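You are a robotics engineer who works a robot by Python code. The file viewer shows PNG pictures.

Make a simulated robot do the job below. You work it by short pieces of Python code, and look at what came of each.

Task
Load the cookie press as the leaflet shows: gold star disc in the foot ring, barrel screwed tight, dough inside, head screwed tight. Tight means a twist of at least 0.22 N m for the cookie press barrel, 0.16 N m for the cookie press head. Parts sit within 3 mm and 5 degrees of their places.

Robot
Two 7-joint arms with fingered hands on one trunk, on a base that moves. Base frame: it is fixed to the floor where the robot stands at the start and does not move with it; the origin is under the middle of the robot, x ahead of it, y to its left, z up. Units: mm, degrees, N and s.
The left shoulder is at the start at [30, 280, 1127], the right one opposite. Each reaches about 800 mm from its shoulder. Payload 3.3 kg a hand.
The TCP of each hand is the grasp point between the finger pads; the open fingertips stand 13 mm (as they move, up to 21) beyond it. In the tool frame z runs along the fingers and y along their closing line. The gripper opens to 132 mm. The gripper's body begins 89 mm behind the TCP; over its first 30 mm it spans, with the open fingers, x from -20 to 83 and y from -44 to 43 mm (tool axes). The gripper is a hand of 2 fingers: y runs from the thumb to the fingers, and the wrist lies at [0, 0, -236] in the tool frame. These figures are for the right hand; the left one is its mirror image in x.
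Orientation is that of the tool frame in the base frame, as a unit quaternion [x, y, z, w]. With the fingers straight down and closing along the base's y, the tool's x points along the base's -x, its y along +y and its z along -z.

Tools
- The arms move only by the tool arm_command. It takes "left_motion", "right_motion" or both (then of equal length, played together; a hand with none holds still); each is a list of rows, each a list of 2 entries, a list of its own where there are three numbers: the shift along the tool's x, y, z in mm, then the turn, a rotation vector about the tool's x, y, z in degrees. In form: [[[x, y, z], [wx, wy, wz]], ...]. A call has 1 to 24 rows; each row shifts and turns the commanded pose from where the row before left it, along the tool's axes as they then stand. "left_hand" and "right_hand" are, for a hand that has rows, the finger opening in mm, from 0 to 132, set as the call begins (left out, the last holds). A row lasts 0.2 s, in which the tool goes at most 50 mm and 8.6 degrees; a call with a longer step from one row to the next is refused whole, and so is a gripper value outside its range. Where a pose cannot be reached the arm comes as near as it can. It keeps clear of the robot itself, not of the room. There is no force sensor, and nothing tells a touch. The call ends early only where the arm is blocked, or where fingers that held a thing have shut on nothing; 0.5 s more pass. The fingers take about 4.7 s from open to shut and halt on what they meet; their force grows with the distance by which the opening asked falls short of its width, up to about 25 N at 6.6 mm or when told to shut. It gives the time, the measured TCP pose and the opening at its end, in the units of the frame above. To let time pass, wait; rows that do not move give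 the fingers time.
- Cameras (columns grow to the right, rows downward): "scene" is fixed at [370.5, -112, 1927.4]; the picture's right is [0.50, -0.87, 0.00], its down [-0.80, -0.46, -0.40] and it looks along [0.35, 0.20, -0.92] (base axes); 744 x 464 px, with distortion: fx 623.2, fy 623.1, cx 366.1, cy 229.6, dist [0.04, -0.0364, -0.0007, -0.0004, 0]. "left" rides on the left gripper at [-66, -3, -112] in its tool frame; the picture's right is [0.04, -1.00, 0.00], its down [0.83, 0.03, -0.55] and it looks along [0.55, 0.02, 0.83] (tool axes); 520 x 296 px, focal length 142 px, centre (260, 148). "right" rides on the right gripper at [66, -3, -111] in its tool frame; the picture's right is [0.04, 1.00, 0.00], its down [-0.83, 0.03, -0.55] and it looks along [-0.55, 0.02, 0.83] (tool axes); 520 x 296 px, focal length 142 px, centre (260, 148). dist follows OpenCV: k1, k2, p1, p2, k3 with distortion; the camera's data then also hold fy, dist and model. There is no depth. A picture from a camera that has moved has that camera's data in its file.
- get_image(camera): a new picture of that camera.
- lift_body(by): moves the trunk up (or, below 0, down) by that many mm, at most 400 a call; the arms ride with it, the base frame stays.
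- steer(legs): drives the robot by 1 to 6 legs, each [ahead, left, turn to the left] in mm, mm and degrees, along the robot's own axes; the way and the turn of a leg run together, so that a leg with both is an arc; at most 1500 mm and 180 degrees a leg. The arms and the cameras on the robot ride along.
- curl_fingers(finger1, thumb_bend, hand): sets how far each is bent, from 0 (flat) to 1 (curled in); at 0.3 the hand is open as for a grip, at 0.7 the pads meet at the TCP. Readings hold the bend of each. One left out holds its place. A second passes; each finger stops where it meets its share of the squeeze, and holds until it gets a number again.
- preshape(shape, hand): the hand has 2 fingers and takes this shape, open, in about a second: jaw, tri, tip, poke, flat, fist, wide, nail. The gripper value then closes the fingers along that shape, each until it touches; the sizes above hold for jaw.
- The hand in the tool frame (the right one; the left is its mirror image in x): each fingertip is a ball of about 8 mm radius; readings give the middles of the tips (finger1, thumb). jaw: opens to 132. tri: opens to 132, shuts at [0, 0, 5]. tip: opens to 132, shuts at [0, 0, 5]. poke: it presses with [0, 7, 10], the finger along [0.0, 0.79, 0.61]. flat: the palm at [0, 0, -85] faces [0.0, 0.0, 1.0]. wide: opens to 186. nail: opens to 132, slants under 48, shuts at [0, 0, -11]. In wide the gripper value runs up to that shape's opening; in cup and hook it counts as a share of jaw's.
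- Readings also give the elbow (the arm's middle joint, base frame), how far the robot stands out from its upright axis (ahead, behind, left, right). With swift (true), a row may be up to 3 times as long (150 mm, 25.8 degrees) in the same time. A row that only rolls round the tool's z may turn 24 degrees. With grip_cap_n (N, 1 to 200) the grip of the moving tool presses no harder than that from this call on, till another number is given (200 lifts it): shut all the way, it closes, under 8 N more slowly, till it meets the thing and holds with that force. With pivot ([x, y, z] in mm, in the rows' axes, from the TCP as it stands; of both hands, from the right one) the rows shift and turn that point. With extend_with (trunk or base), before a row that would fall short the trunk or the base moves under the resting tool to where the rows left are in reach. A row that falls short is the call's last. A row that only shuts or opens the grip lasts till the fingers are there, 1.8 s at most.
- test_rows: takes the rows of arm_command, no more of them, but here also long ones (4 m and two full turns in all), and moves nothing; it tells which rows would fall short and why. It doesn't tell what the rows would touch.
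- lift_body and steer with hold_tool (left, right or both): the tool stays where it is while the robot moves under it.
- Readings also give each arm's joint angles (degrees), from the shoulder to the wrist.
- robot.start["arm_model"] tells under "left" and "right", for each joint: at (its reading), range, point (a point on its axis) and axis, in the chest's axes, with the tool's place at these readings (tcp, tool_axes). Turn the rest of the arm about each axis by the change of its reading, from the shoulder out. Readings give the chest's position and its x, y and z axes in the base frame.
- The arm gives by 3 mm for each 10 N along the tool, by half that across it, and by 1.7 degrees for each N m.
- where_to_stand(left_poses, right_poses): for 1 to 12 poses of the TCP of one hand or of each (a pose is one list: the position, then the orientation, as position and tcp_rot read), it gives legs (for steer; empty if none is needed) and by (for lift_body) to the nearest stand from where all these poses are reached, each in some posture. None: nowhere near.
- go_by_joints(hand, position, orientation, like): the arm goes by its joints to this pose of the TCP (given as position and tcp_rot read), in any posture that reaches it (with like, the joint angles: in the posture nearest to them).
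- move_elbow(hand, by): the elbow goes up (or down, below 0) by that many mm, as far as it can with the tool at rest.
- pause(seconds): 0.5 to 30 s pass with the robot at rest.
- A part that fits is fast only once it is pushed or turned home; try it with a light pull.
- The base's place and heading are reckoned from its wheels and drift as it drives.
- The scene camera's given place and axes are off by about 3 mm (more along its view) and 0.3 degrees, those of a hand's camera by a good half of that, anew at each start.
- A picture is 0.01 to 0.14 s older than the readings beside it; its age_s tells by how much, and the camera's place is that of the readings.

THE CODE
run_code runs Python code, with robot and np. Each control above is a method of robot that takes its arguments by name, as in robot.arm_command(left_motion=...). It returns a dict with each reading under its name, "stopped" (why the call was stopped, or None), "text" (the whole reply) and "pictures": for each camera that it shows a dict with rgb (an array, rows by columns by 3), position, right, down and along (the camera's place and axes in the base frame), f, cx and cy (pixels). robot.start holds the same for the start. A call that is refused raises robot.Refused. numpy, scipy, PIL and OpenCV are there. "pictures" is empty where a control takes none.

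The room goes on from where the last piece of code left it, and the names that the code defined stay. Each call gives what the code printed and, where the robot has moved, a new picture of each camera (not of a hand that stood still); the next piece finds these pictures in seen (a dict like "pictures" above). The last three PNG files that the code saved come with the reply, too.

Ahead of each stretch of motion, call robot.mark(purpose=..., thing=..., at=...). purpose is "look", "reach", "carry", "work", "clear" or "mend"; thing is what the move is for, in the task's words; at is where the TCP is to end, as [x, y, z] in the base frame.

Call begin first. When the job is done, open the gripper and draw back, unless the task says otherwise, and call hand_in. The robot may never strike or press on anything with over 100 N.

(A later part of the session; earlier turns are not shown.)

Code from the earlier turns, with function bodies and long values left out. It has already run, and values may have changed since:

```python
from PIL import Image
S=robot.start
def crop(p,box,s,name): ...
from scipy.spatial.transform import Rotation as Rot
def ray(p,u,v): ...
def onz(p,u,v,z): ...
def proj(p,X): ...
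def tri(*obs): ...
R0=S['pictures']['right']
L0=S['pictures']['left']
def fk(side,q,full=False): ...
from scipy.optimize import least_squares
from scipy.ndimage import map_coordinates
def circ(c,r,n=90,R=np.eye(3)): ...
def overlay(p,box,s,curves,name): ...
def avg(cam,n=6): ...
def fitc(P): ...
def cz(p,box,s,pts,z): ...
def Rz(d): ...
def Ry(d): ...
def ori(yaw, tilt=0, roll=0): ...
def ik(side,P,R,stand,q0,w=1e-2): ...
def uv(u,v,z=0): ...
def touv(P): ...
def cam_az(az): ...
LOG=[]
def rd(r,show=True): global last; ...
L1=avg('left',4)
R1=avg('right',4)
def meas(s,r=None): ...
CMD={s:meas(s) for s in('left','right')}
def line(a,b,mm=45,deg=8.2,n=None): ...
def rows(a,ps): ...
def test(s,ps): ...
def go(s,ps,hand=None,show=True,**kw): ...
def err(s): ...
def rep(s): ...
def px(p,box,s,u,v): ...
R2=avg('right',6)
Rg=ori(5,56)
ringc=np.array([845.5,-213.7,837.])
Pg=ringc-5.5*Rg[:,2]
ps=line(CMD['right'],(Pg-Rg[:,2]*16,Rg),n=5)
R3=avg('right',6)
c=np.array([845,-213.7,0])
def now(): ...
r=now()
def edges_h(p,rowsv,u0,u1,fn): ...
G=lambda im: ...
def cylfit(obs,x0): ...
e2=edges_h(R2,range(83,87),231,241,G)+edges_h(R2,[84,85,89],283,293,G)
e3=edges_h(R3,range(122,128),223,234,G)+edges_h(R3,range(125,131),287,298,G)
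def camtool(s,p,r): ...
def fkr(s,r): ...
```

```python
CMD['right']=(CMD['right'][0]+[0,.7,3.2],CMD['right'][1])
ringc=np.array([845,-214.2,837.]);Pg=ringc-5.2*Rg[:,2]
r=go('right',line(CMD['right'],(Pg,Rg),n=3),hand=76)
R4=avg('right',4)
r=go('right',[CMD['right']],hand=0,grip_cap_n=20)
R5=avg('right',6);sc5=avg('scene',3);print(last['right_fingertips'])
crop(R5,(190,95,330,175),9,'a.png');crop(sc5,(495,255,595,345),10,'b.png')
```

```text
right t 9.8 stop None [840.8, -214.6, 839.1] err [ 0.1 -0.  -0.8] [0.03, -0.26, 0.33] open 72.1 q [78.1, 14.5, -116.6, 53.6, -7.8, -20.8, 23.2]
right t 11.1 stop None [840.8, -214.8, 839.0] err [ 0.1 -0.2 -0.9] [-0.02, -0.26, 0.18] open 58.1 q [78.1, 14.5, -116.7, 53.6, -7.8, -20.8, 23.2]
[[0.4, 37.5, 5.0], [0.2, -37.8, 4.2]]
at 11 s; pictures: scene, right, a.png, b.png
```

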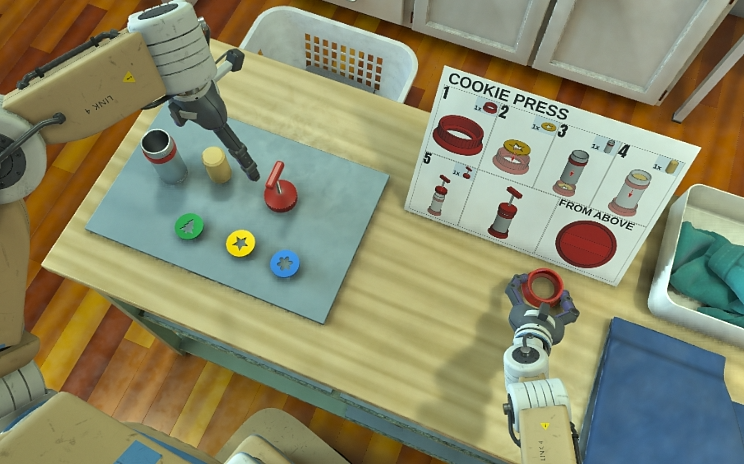

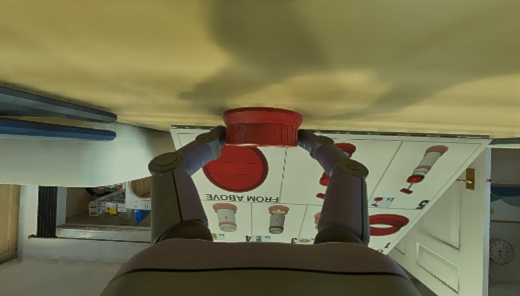

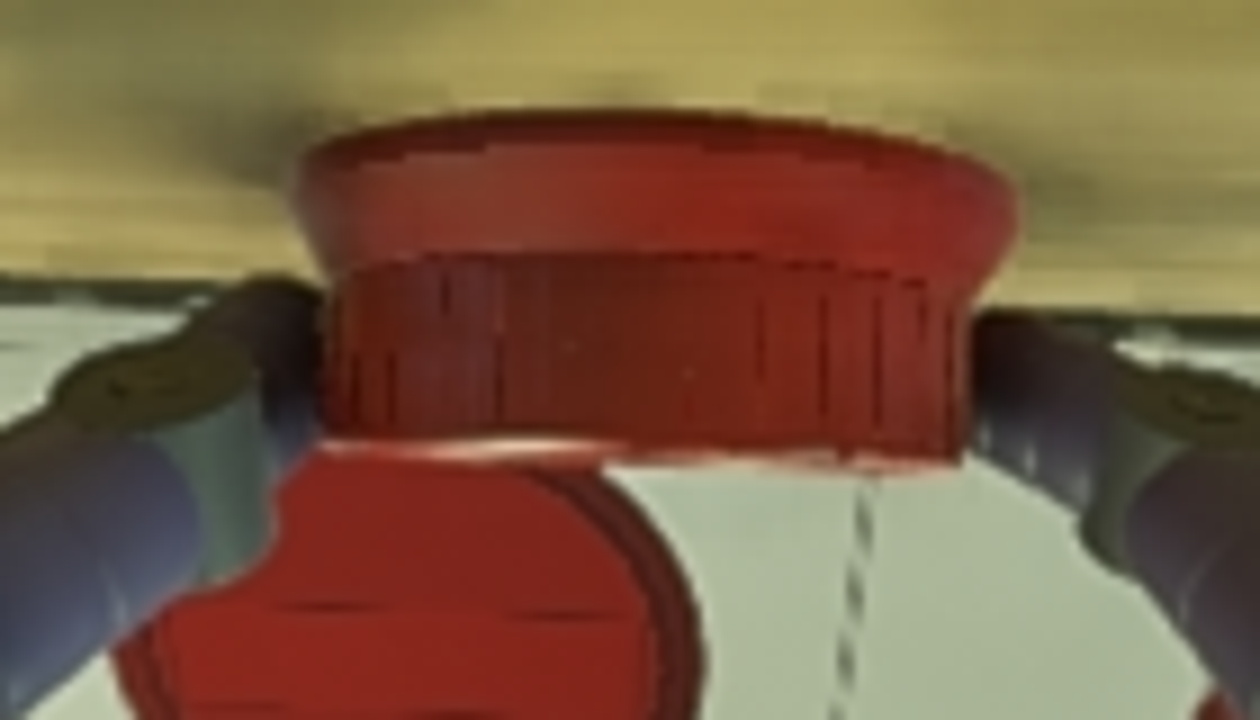

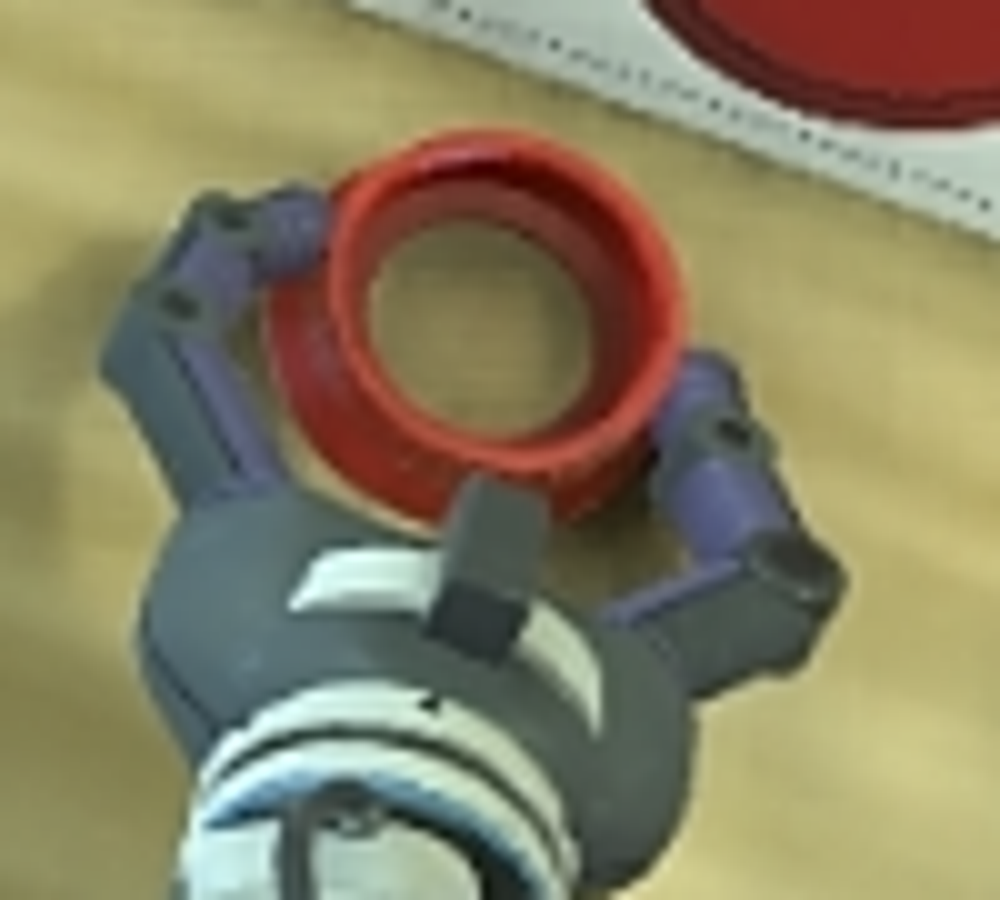

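```python
W=uv(632,-36);print(W)
RW=ori(62,56);z0=CMD['right'][0][2]
PW=np.r_[W[:2],0]-5.2*RW[:,2];PW[2]=z0
a=(CMD['right'][0]+[-4,0,14],Rg);b=(PW+[0,0,16],RW)
mid=line(a,b,n=11)
mid=[(p+[0,0,12*np.sin(np.pi*(k+1)/11)],R) for k,(p,R) in enumerate(mid)]
ps=[(CMD['right'][0]+[0,0,6],Rg),a]+mid+[(PW+[0,0,9],RW),(PW+[0,0,5],RW)]
test('right',ps+[(PW,RW)])
t=robot.test_rows(right_motion=rows(CMD['right'],ps))['text']
if t.startswith('every'):
    robot.mark(purpose='carry',thing='foot ring',at=PW.round().tolist())
    r=go('right',ps)
    R6=avg('right',6);crop(R6,(190,95,330,175),9,'a.png');print(R5['position'],R6['position'])
```

```text
[631.   50.1   0. ]
every row is in reach
right fingertips at the last pose, as now bent (base frame): [[597.0, 67.0, 836.0], [663.0, 31.0, 837.0]]
right t 14.5 stop None [626.5, 46.0, 845.2] err [-2.5 -0.3  0.3] [0.01, 0.19, 0.11] open 58.1 q [82.1, 14.3, -123.4, 89.0, 2.5, -8.0, -4.9]
[ 712.  -229.4  846.2] [568.6 -70.  853.4]
at 15 s; pictures: scene, right, a.png
```

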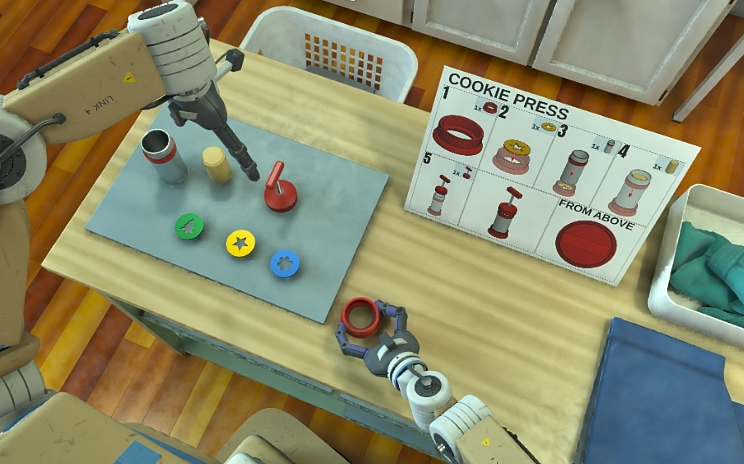

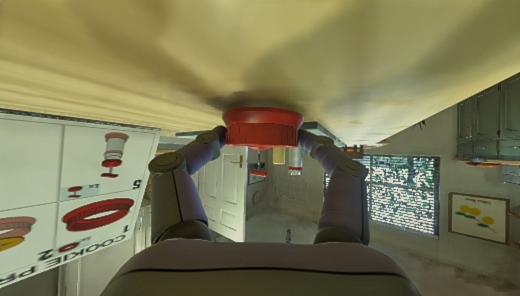

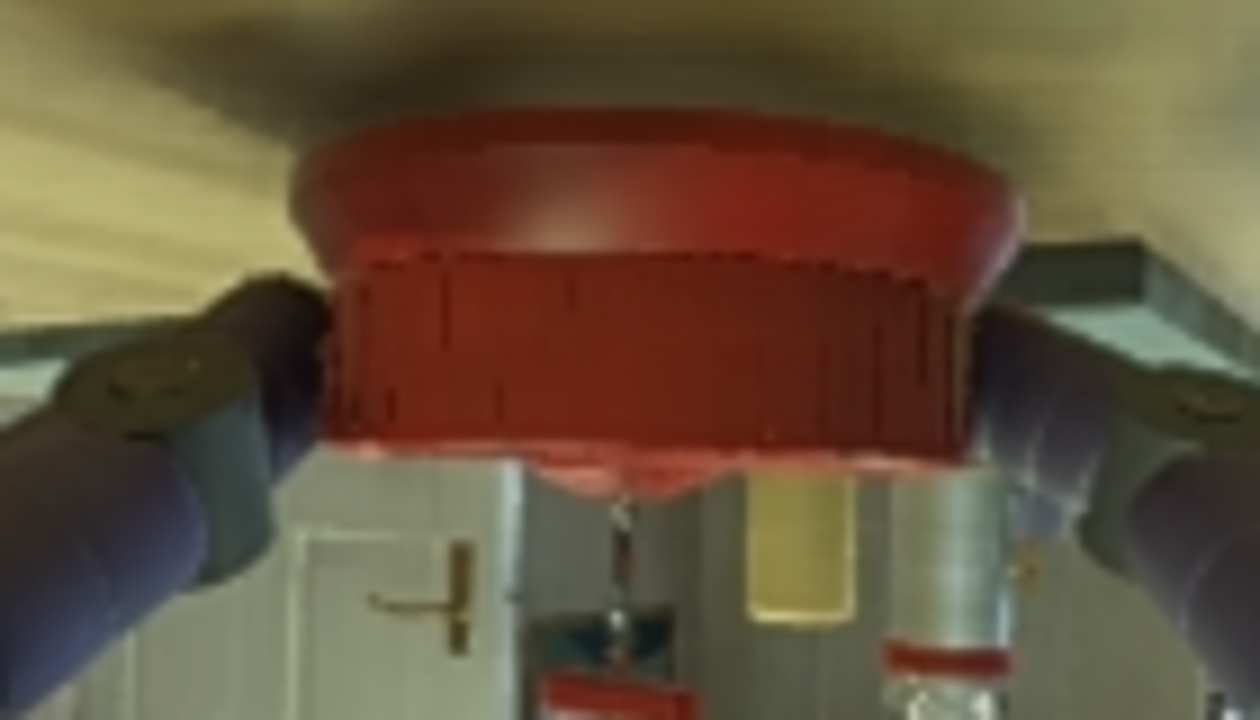

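```python
PW2=PW+[0,0,-1.5]
r=go('right',line(CMD['right'],(PW2,RW),n=2))
R7=avg('right',6);sc7=avg('scene',6);crop(R7,(190,95,330,175),9,'a.png');print(R7['position'])
L2=avg('left',4)
CMD['left']=(np.mean([l['left_position'] for l in LOG[1:]],0),Rot.from_quat([l['left_tcp_rot'] for l in LOG[1:]]).mean().as_matrix())
print(CMD['left'][0],np.std([l['left_position'] for l in LOG[1:]],0))
RS=cam_az(112)
ps=line(CMD['left'],(np.array([639,317,895.]),RS))
test('left',ps+[(np.array([639,317,845.]),RS),(np.array([639,317,900.]),RS),(np.array([630,50,900.]),RS),(np.array([630,50,858.]),RS)])
robot.mark(purpose='reach',thing='gold star disc',at=[639,317,846])
r=go('left',ps,hand=74)
L3=avg('left',6);crop(L3,(0,0,520,296),2.7,'b.png')
```

```text
right t 15.5 stop None [628.1, 48.0, 838.8] err [-0.9  1.7  0.4] [0.05, 0.03, 0.22] open 58.1 q [81.2, 14.0, -123.5, 87.9, 3.0, -7.7, -5.5]
[568.  -70.3 847.1]
[ 678.8  322.2 1128.2] [0.2 0.7 0.1]
every row is in reach
left fingertips at the last pose, as now bent (base frame): [[558.0, 23.0, 853.0], [697.0, 79.0, 853.0]]
left t 19.6 stop None [637.0, 318.5, 896.1] err [-2.   1.5  1.1] [0.13, 0.19, -0.4] open 74.1 q [111.6, 41.2, -122.0, 98.0, -69.9, 12.3, -5.0]
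at 20 s; pictures: scene, right, left, a.png, b.png
```

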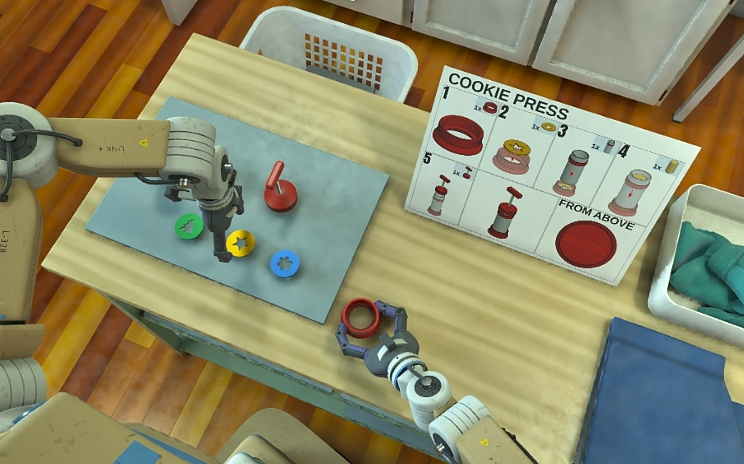

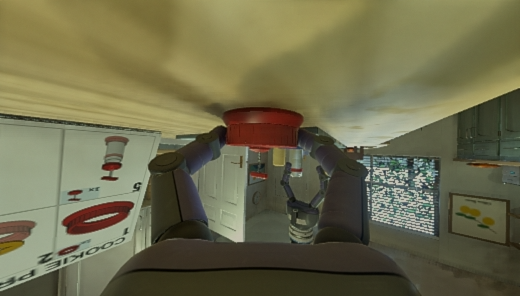

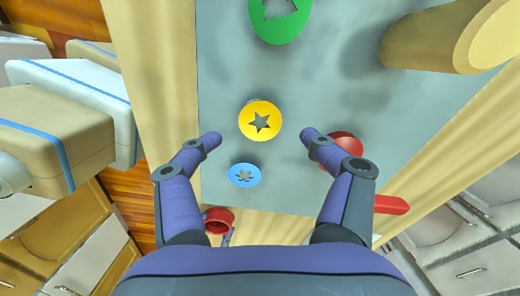

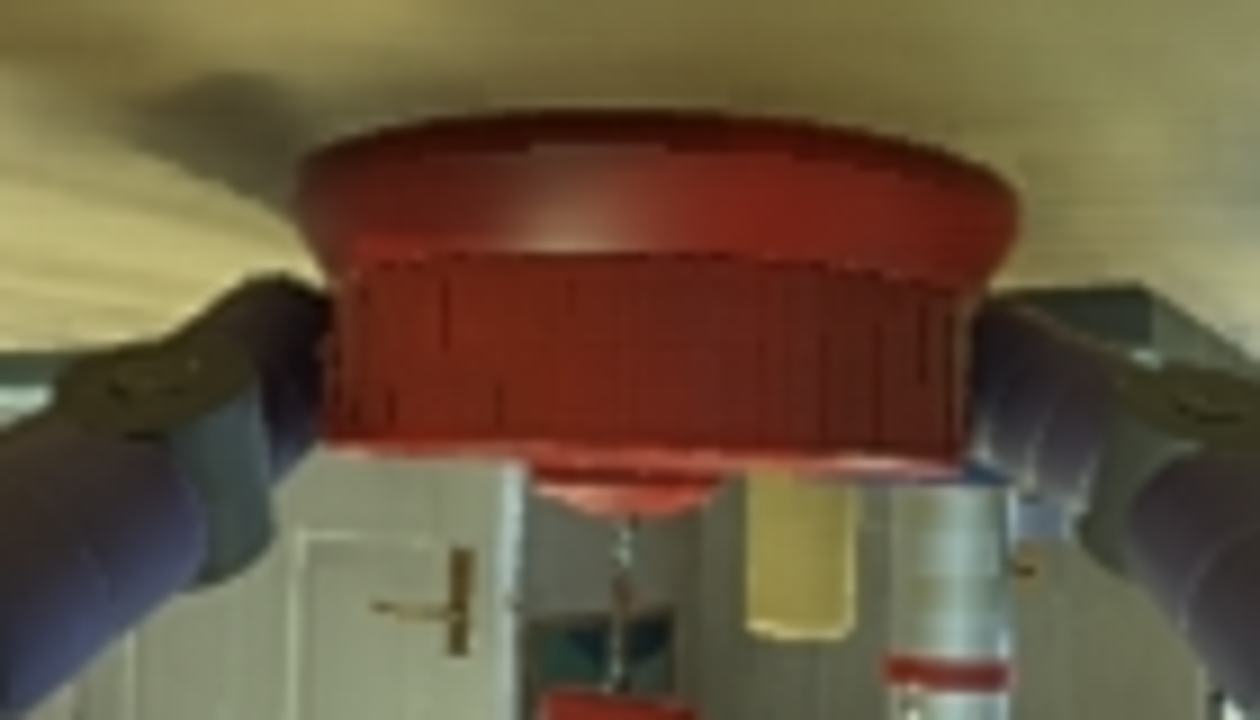

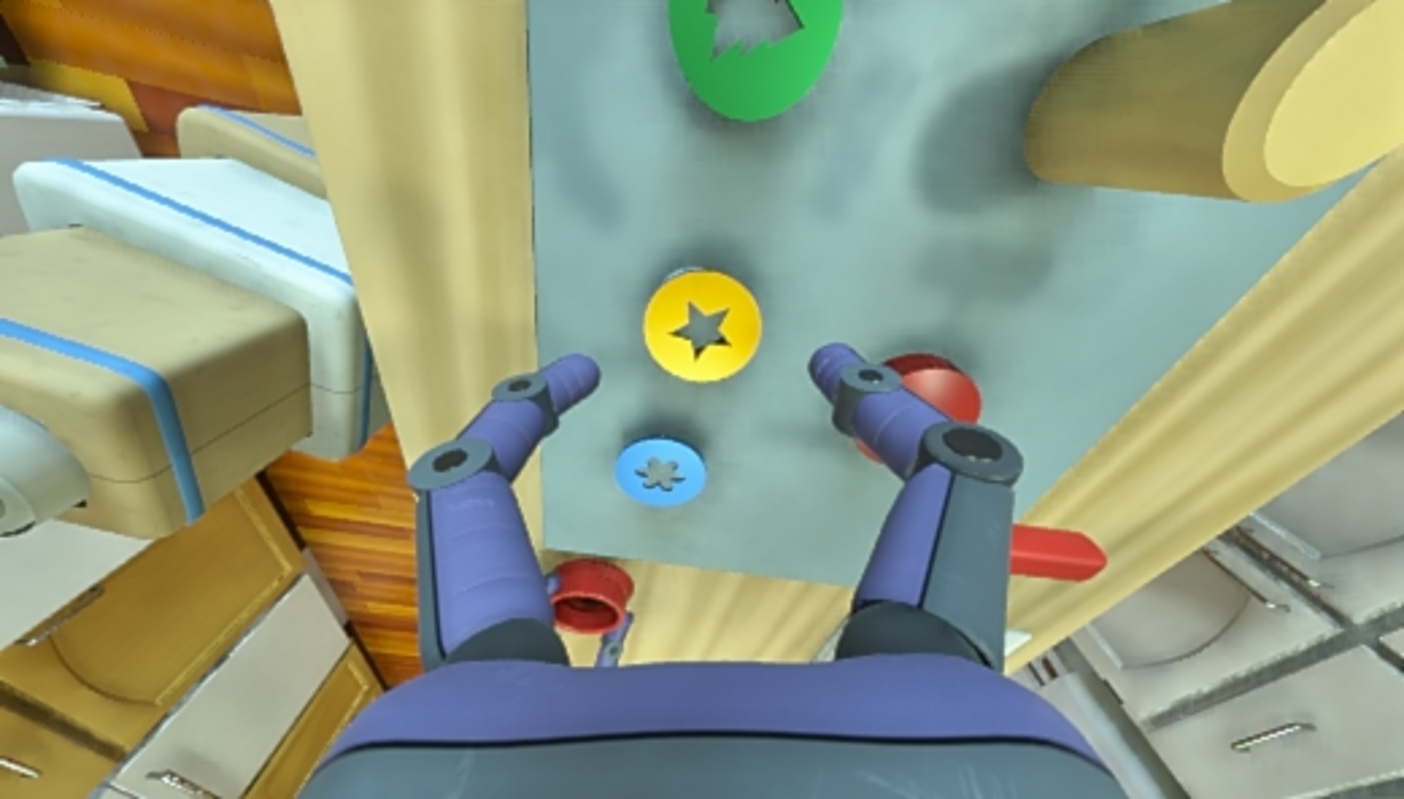

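```python
np.set_printoptions(precision=2,suppress=True)
def cedges(p,c,r,arcs=((0,360),),w=2.5,step=6,fn=None,thr=10,sign=0):
    im=p['rgb'].astype(float);im=im if fn is None else fn(im)[...,None]
    a=np.radians(np.concatenate([np.arange(a0,a1,step) for a0,a1 in arcs]))
    f=lambda a,r:proj(p,np.array(c)+np.stack([r*np.cos(a),r*np.sin(a),0*a],1))
    U=f(a,r);T=f(a+.01,r)-U;N=np.stack([T[:,1],-T[:,0]],1);N/=np.linalg.norm(N,axis=1)[:,None]
    N*=np.sign(((f(a,r+1)-U)*N).sum(1))[:,None]
    t=np.arange(-w,w+.01,.1);out=[]
    for u,n in zip(U,N):
        if not(2<u[0]<im.shape[1]-3 and 2<u[1]<im.shape[0]-3):continue
        x0,y0=max(int(u[0])-14,0),max(int(u[1])-14,0);sub=im[y0:y0+29,x0:x0+29]
        s=lambda t:np.stack([map_coordinates(sub[...,k],[u[1]-y0+t*n[1],u[0]-x0+t*n[0]],order=3,mode='nearest') for k in range(im.shape[2])],1)
        d=s(t+.5)-s(t-.5);g=np.linalg.norm(d,axis=1) if sign==0 else sign*d.sum(1);i=np.argmax(g)
        if 0<i<len(t)-1 and g[i]>thr:out.append(u+t[i]*n)
    return np.array(out)
def cfit(obs,x0,fix={}):
    free=[i for i in range(4) if i not in fix]
    def full(y):
        x=np.zeros(4);x[free]=y
        for k,v in fix.items():x[k]=v
        return x
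    rs=[(np.array(p['position']),np.array([ray(p,u,v)[1] for u,v in E])) for p,E in obs]
    def f(y):
        x=full(y);return np.concatenate([np.linalg.norm((o+D*((x[2]-o[2])/D[:,2])[:,None])[:,:2]-x[:2],axis=1)-x[3] for o,D in rs])
    r=least_squares(f,np.array(x0,float)[free],loss='soft_l1',f_scale=.3);return full(r.x),round(float(np.median(np.abs(r.fun))),2),len(r.fun)
def one(p,x,fix,it=2,**k):
    for i in range(it):
        E=cedges(p,x[:3],x[3],**k);x,e,n=cfit([(p,E)],x,fix)
    return x,e,n,E
Y=lambda im:im[...,0]-im[...,2]
ob=[]
for n,p in dict(L1=L1,L2=L2,L3=L3,R1=R1,sc=sc7).items():
    x,e,k,E=one(p,[638,317,843,26],{2:843},w=3.5,fn=Y,sign=-1);print(n,x,e,k,p['position']);ob.append((p,E))
print(cfit(ob[:3],[638,317,843,26]),cfit(ob[:4],[638,317,843,26]),cfit(ob[2:4],[638,317,843,26]),cfit([ob[2],ob[4]],[638,317,843,26]),sep='\n')
print(camtool('left',L3,last),last['left_fingertips'])
R8=avg('right',6)
def cropf(p,box,s,name):
    im=Image.fromarray(p['rgb']).crop(box);im.resize((int(im.width*s),int(im.height*s)),Image.BICUBIC).rotate(180).save(name)
cropf(R8,(235,125,345,225),11,'a.png');crop(L3,(230,90,290,150),16,'b.png')
```

```text
L1 [639.56 314.94 843.    25.86] 0.03 60 [ 744.1  311.2 1239.1]
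L2 [637.01 313.35 843.    26.04] 0.21 60 [ 741.9  309.  1240.5]
L3 [638.03 311.71 843.    27.06] 0.15 60 [ 615.5  378.7 1008.8]
R1 [636.46 316.77 843.    26.61] 0.41 60 [ 440.1  -74.6 1295.9]
sc [638.8  313.77 843.    26.88] 0.11 60 [ 370.5 -112.  1927.4]
(array([638.11, 313.48, 846.04,  26.09]), 0.6, 180)
(array([637.68, 313.52, 845.66,  26.17]), 0.9, 240)
(array([636.46, 313.49, 846.6 ,  26.69]), 0.71, 120)
(array([637.97, 312.75, 845.56,  26.75]), 0.15, 120)
([-64.26, -1.92, -112.49], [-26.73, 25.65, -84.88]) [[-0.6, 45.6, 4.3], [0.2, -46.6, 5.0]]
at 20 s; pictures: a.png, b.png
```

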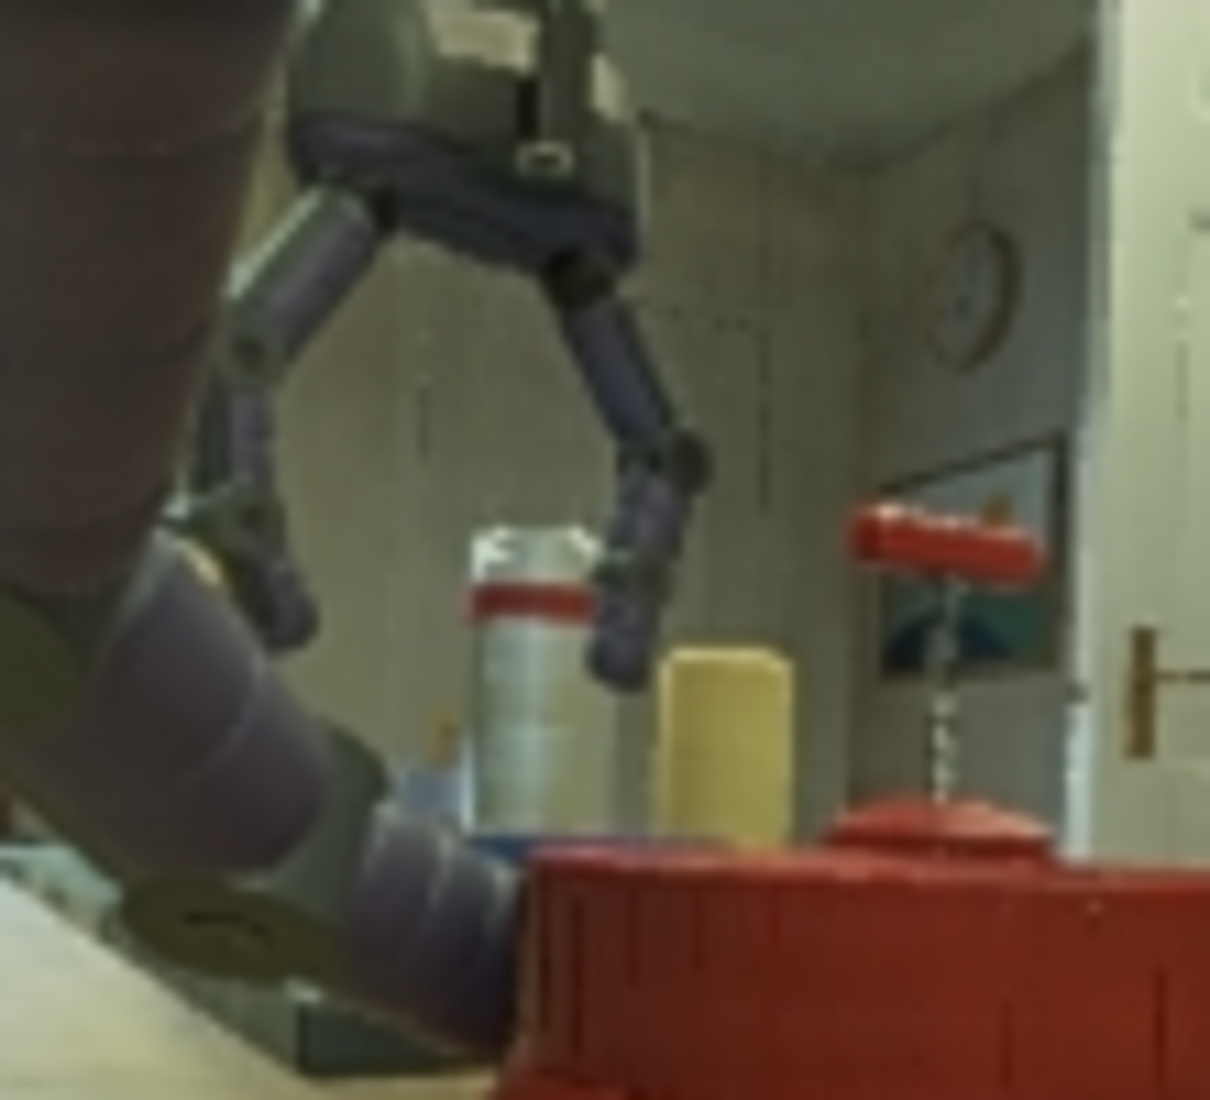

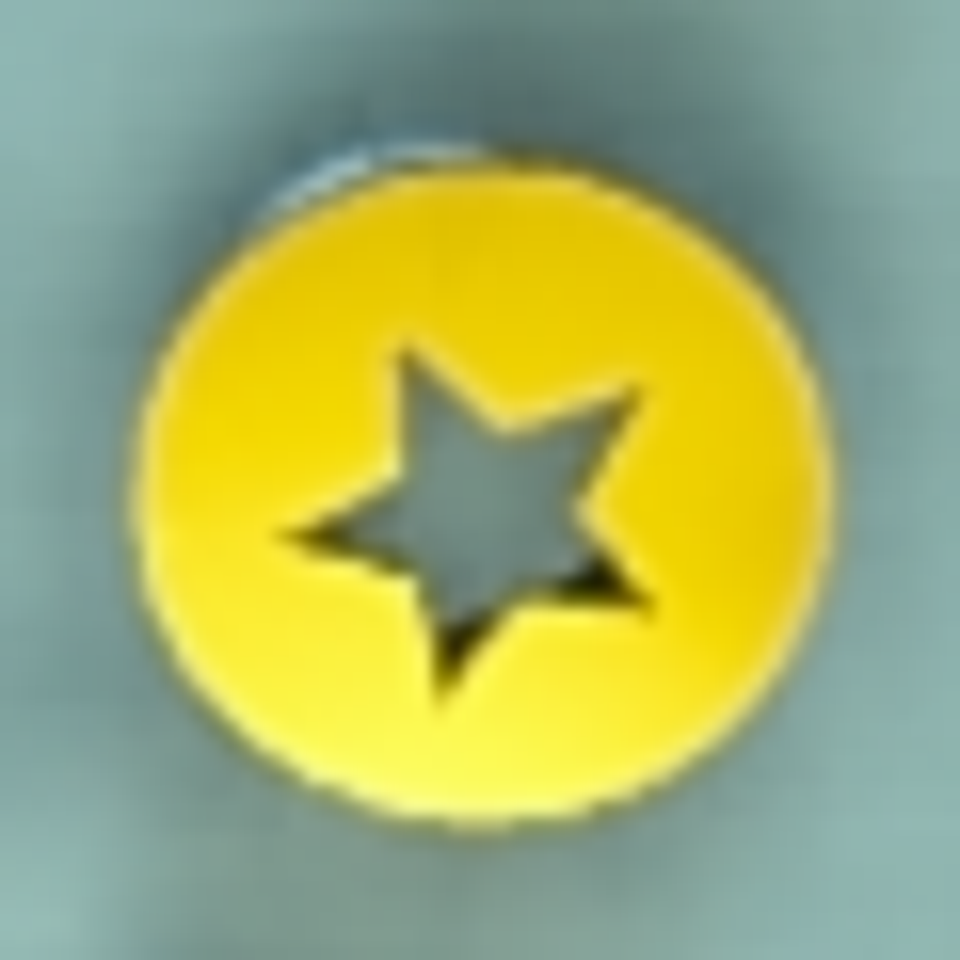

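```python
def atxy(p,u,v,xy):
    o,d=ray(p,u,v);t=(np.array(xy)-o[:2])@d[:2]/(d[:2]@d[:2]);return o+t*d
def pf(p,box,s,u,v): return (p,box[2]-u/s-.5,box[3]-v/s-.5)
B=(235,125,345,225)
print('blue top',atxy(*pf(R8,B,11,600,836),(645,220)))
print('tip bottom',atxy(*pf(R8,B,11,620,692),(680,335)),atxy(*pf(R8,B,11,285,648),(595,301)))
print('barrel top/band',[atxy(*pf(R8,B,11,535,v),(695,497))[2] for v in(526,583,617)])
print('dough top',atxy(*pf(R8,B,11,725,648),(740,425)))
print('handle',[atxy(*pf(R8,B,11,945,v),(761,305))[2] for v in(515,578,800)],atxy(*pf(R8,B,11,1050,845),(789,291)))
r=go('left',line(CMD['left'],(np.array([639.2,313,866.]),RS),n=3),hand=66)
L4=avg('left',6);R9=avg('right',6)
print(camtool('left',L4,last),last['left_fingertips'])
x,e,k,E4=one(L4,[638,313,847,26],{2:847},w=3.5,fn=Y,sign=-1);print(x,e,L4['position']);print(cfit([ob[2]],x,{2:847}),cfit([ob[2],(L4,E4)],x))
cropf(R9,B,11,'a.png');crop(L4,(190,90,330,180),9,'b.png')
```

```text
blue top [644.55 220.12 842.99]
tip bottom [678.99 335.28 879.54] [594.34 301.05 881.37]
barrel top/band [np.float64(950.1142051855878), np.float64(929.6224905660968), np.float64(917.3861577271555)]
dough top [738.7  425.45 903.78]
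handle [np.float64(931.0331898883996), np.float64(914.0361500559318), np.float64(854.0231388737118)] [786.97 292.22 842.78]
left t 20.7 stop None [637.8, 313.0, 866.8] err [-1.4  0.   0.8] [0.13, 0.19, -0.4] open 65.3 q [107.2, 39.9, -122.3, 96.4, -67.0, 9.6, -4.9]
([-65.04, -2.12, -112.19], [-26.74, 25.56, -85.04]) [[-0.3, 41.6, 4.6], [0.2, -40.9, 5.0]]
[637.26 314.61 847.    26.2 ] 0.14 [616.2 374.  979.2]
(array([637.49, 313.32, 847.  ,  26.4 ]), 0.15, 60) (array([639.68, 307.29, 831.54,  29.06]), 0.22, 120)
at 21 s; pictures: scene, left, a.png, b.png
```

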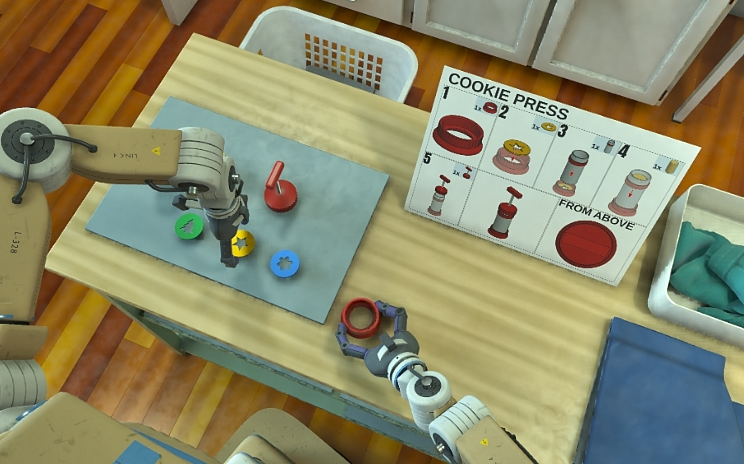

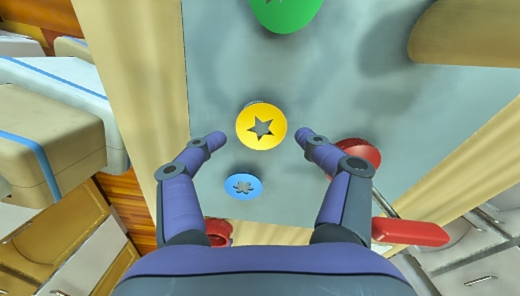

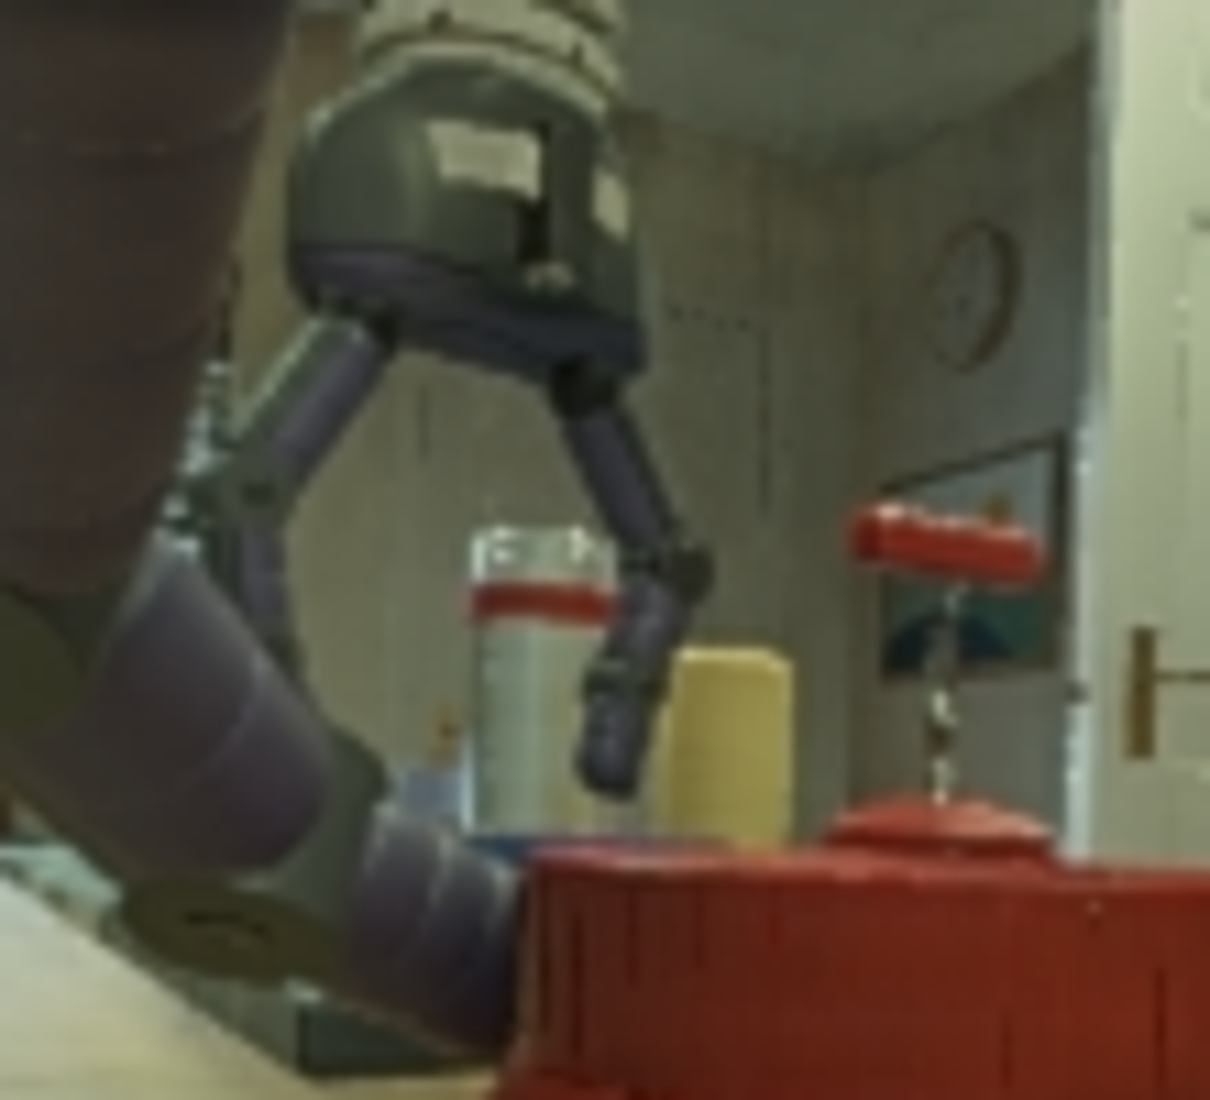

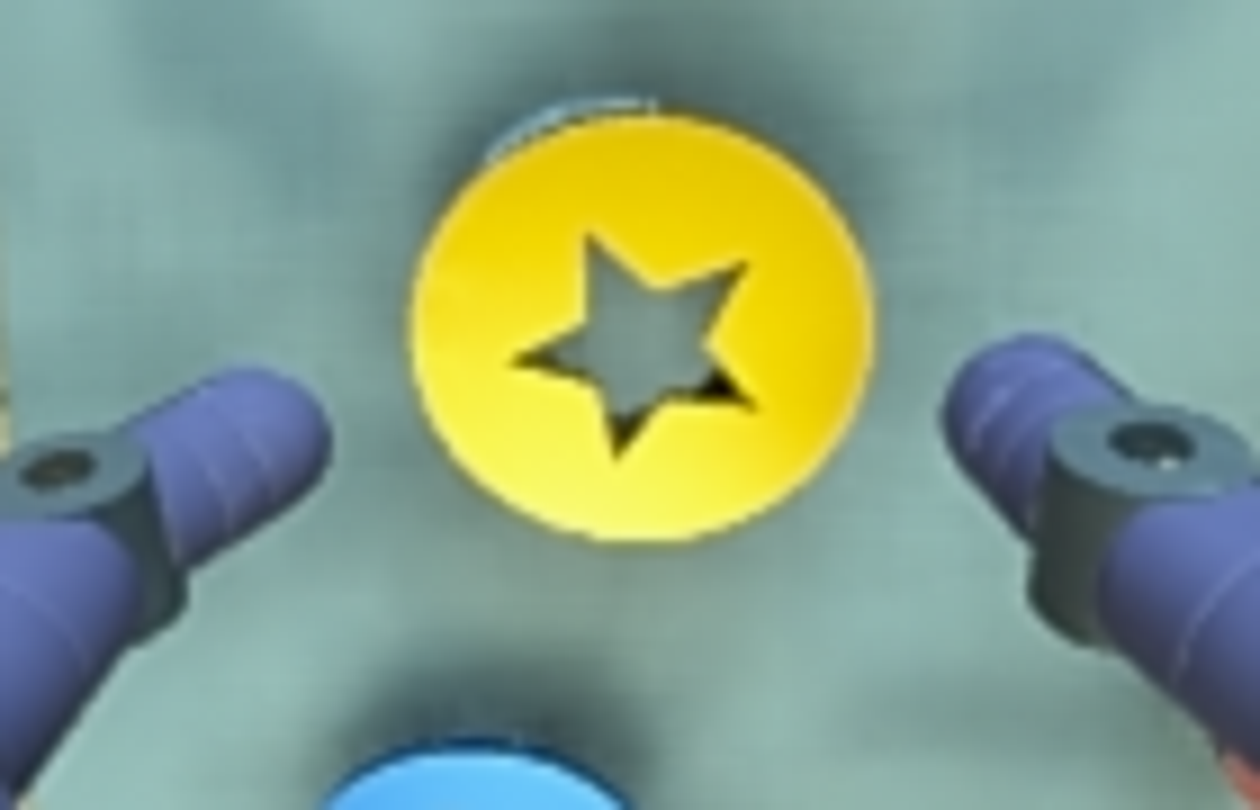

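```python
CT={'left':[np.array([-65.5,-3,-112.]),Rot.from_rotvec(np.radians([-26.7,25.57,-84.93])).as_matrix()],
    'right':[np.array([66,-3.4,-111.8]),Rot.from_rotvec(np.radians([-26.74,-25.58,84.9])).as_matrix()]}
def tc(s,p,pose=(np.zeros(3),np.eye(3))):
    q=dict(p);C=pose[1]@CT[s][1];q.update(position=pose[0]+pose[1]@CT[s][0],right=C[:,0],down=C[:,1],along=C[:,2]);return q
T4=tc('left',L4)
def ball(p,c,r=8):
    d=np.array(c)-p['position'];d/=np.linalg.norm(d);a=np.cross(d,[0,1,0]);a/=np.linalg.norm(a);return circ(c,r,50,np.array([a,np.cross(d,a),d]).T)
overlay(T4,(190,100,330,165),10,[ball(T4,[0,41.3,4.8]),ball(T4,[0,-41.3,4.8])],'a.png')
print(onz(*px(T4,(190,90),9,255,443),4.8),onz(*px(T4,(190,90),9,1025,412),4.8))
for z in(19,20.3,22):print(cfit([(T4,E4)],[0,0,z,26],{2:z}))
```

```text
[-0.3  39.82  4.8 ] [ -0.72 -40.84   4.8 ]
(array([-2.58, -1.08, 19.  , 26.02]), 0.16, 60)
(array([-1.96, -1.06, 20.3 , 26.28]), 0.16, 60)
(array([-1.14, -1.03, 22.  , 26.62]), 0.16, 60)
at 21 s; pictures: a.png
```

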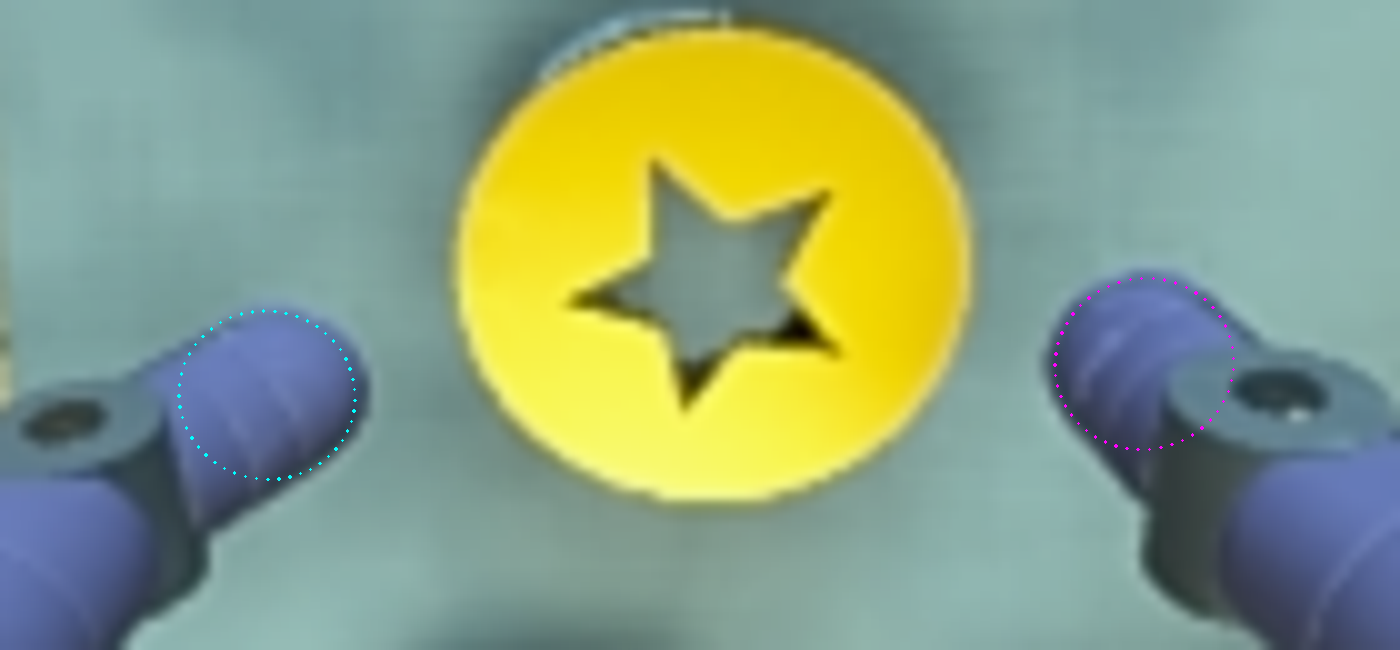

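```python
def rel(s,d,w=(0,0,0)):
    P,R=CMD[s];return (P+R@np.array(d,float),R@Rot.from_rotvec(np.radians(w)).as_matrix())
def wrel(s,d): return (CMD[s][0]+np.array(d,float),CMD[s][1])
r=go('left',line(CMD['left'],rel('left',[-1.4,-.6,17.5]),n=2),hand=60)
L5=avg('left',4);x,e,k,E5=one(tc('left',L5),[0,0,2.8,26.3],{3:26.28},w=3,fn=Y,sign=-1);print(x,e)
if np.linalg.norm(x[:3]-[-.5,-.4,2.8])<1.8:
    r=go('left',[CMD['left']],hand=0,grip_cap_n=8)
    L6=avg('left',4);x,e,k,E6=one(tc('left',L6),[0,0,2.8,26.3],{3:26.28},w=3,fn=Y,sign=-1);print(x,e,last['left_fingertips'])
    crop(L6,(190,90,330,180),9,'b.png')
```

```text
left t 21.5 stop None [638.4, 314.0, 848.0] err [-0.83 -0.52 -0.5 ] [0.13, 0.19, -0.4] open 58.1 q [104.6, 39.9, -122.8, 95.2, -65.1, 7.9, -5.8]
[-0.03 -0.79  1.83 26.28] 0.1
left t 22.8 stop None [638.1, 316.1, 848.6] err [-1.13  1.58  0.1 ] [0.13, 0.19, -0.4] open 48.0 q [104.6, 39.9, -122.8, 95.0, -65.1, 7.9, -5.8]
[-0.14  0.57  1.78 26.28] 0.09 [[-0.8, 31.7, 5.9], [-0.1, -31.4, 4.1]]
at 23 s; pictures: scene, left, b.png
```

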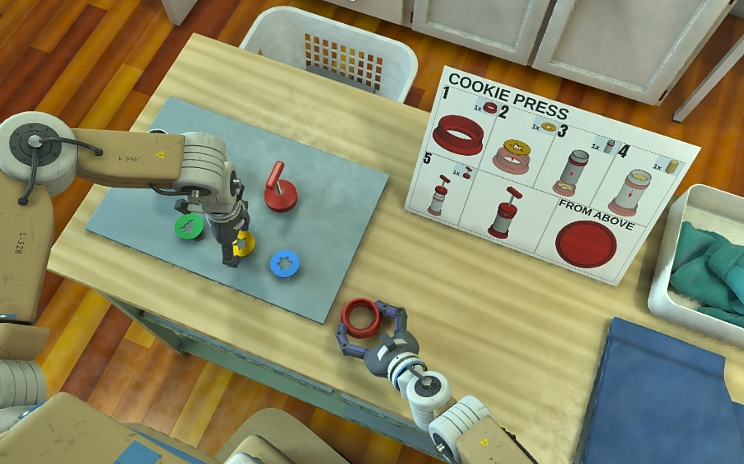

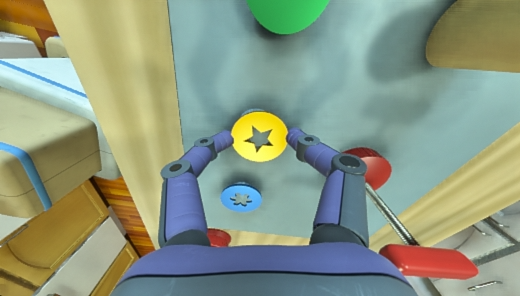

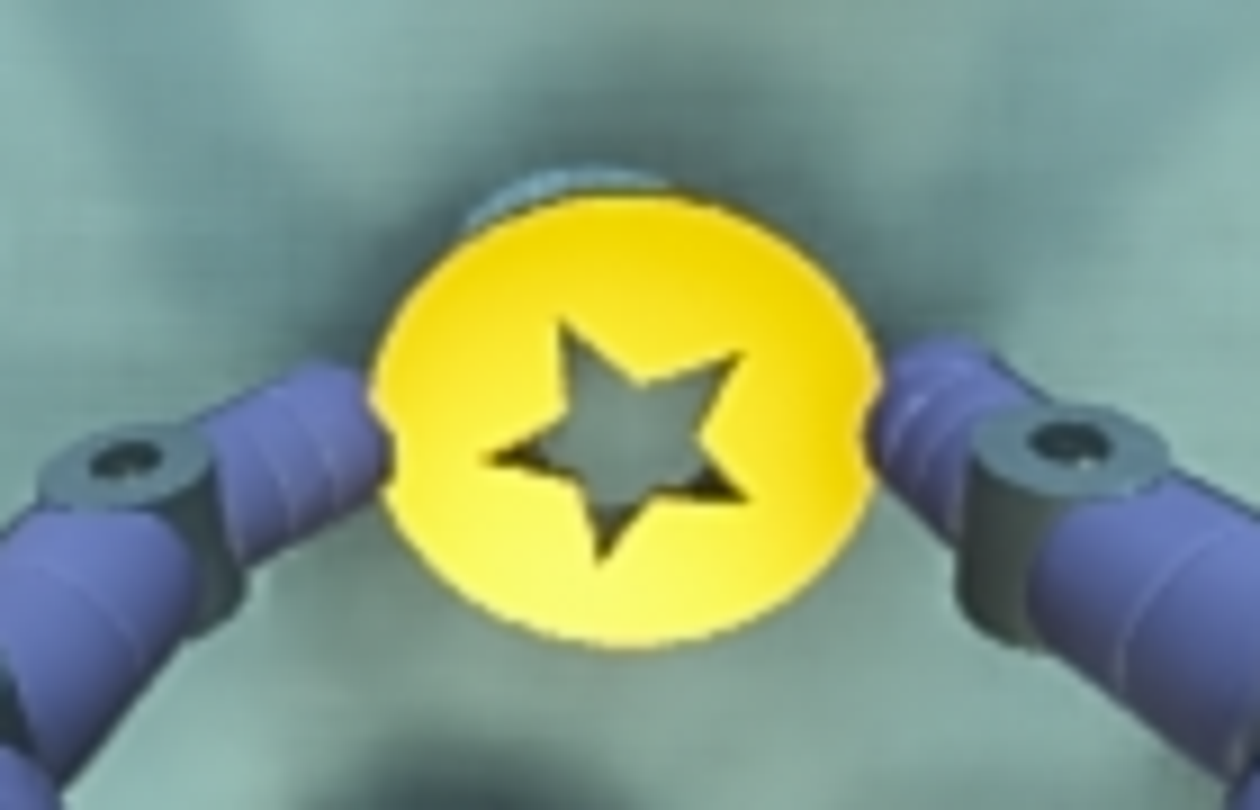

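```python
robot.mark(purpose='carry',thing='gold star disc',at=[630,51,858])
P0=CMD['left'][0];Pt=np.array([631,51,880.])
ps=[(P0+[0,0,8],RS),(P0+[0,-2,22],RS),(P0+[0,-20,38],RS)]+line((P0+[0,-20,38],RS),(Pt+[0,20,10],RS),n=6)+[(Pt+[0,3,6],RS),(Pt,RS)]
r=go('left',ps)
L7=avg('left',6);R10=avg('right',6);sc10=avg('scene',4)
x,e,k,E=one(tc('left',L7),[0,0,2,26.3],{3:26.28},w=3,fn=Y,sign=-1);print(x,e,camtool('left',L7,last))
crop(L7,(190,85,330,175),9,'a.png');cropf(R10,(190,95,330,215),9,'b.png');crop(sc10,(300,255,440,385),8,'c.png')
```

```text
left t 26.0 stop None [628.4, 50.8, 880.1] err [-2.6 -0.2  0.1] [0.06, 0.1, -0.4] open 48.2 q [101.5, -5.2, -114.0, 65.6, -71.2, 19.3, 12.0]
[-1.03  0.41  0.42 26.28] 0.21 ([-65.55, -4.03, -111.6], [-26.69, 25.43, -84.97])
at 26 s; pictures: scene, left, a.png, b.png, c.png
```

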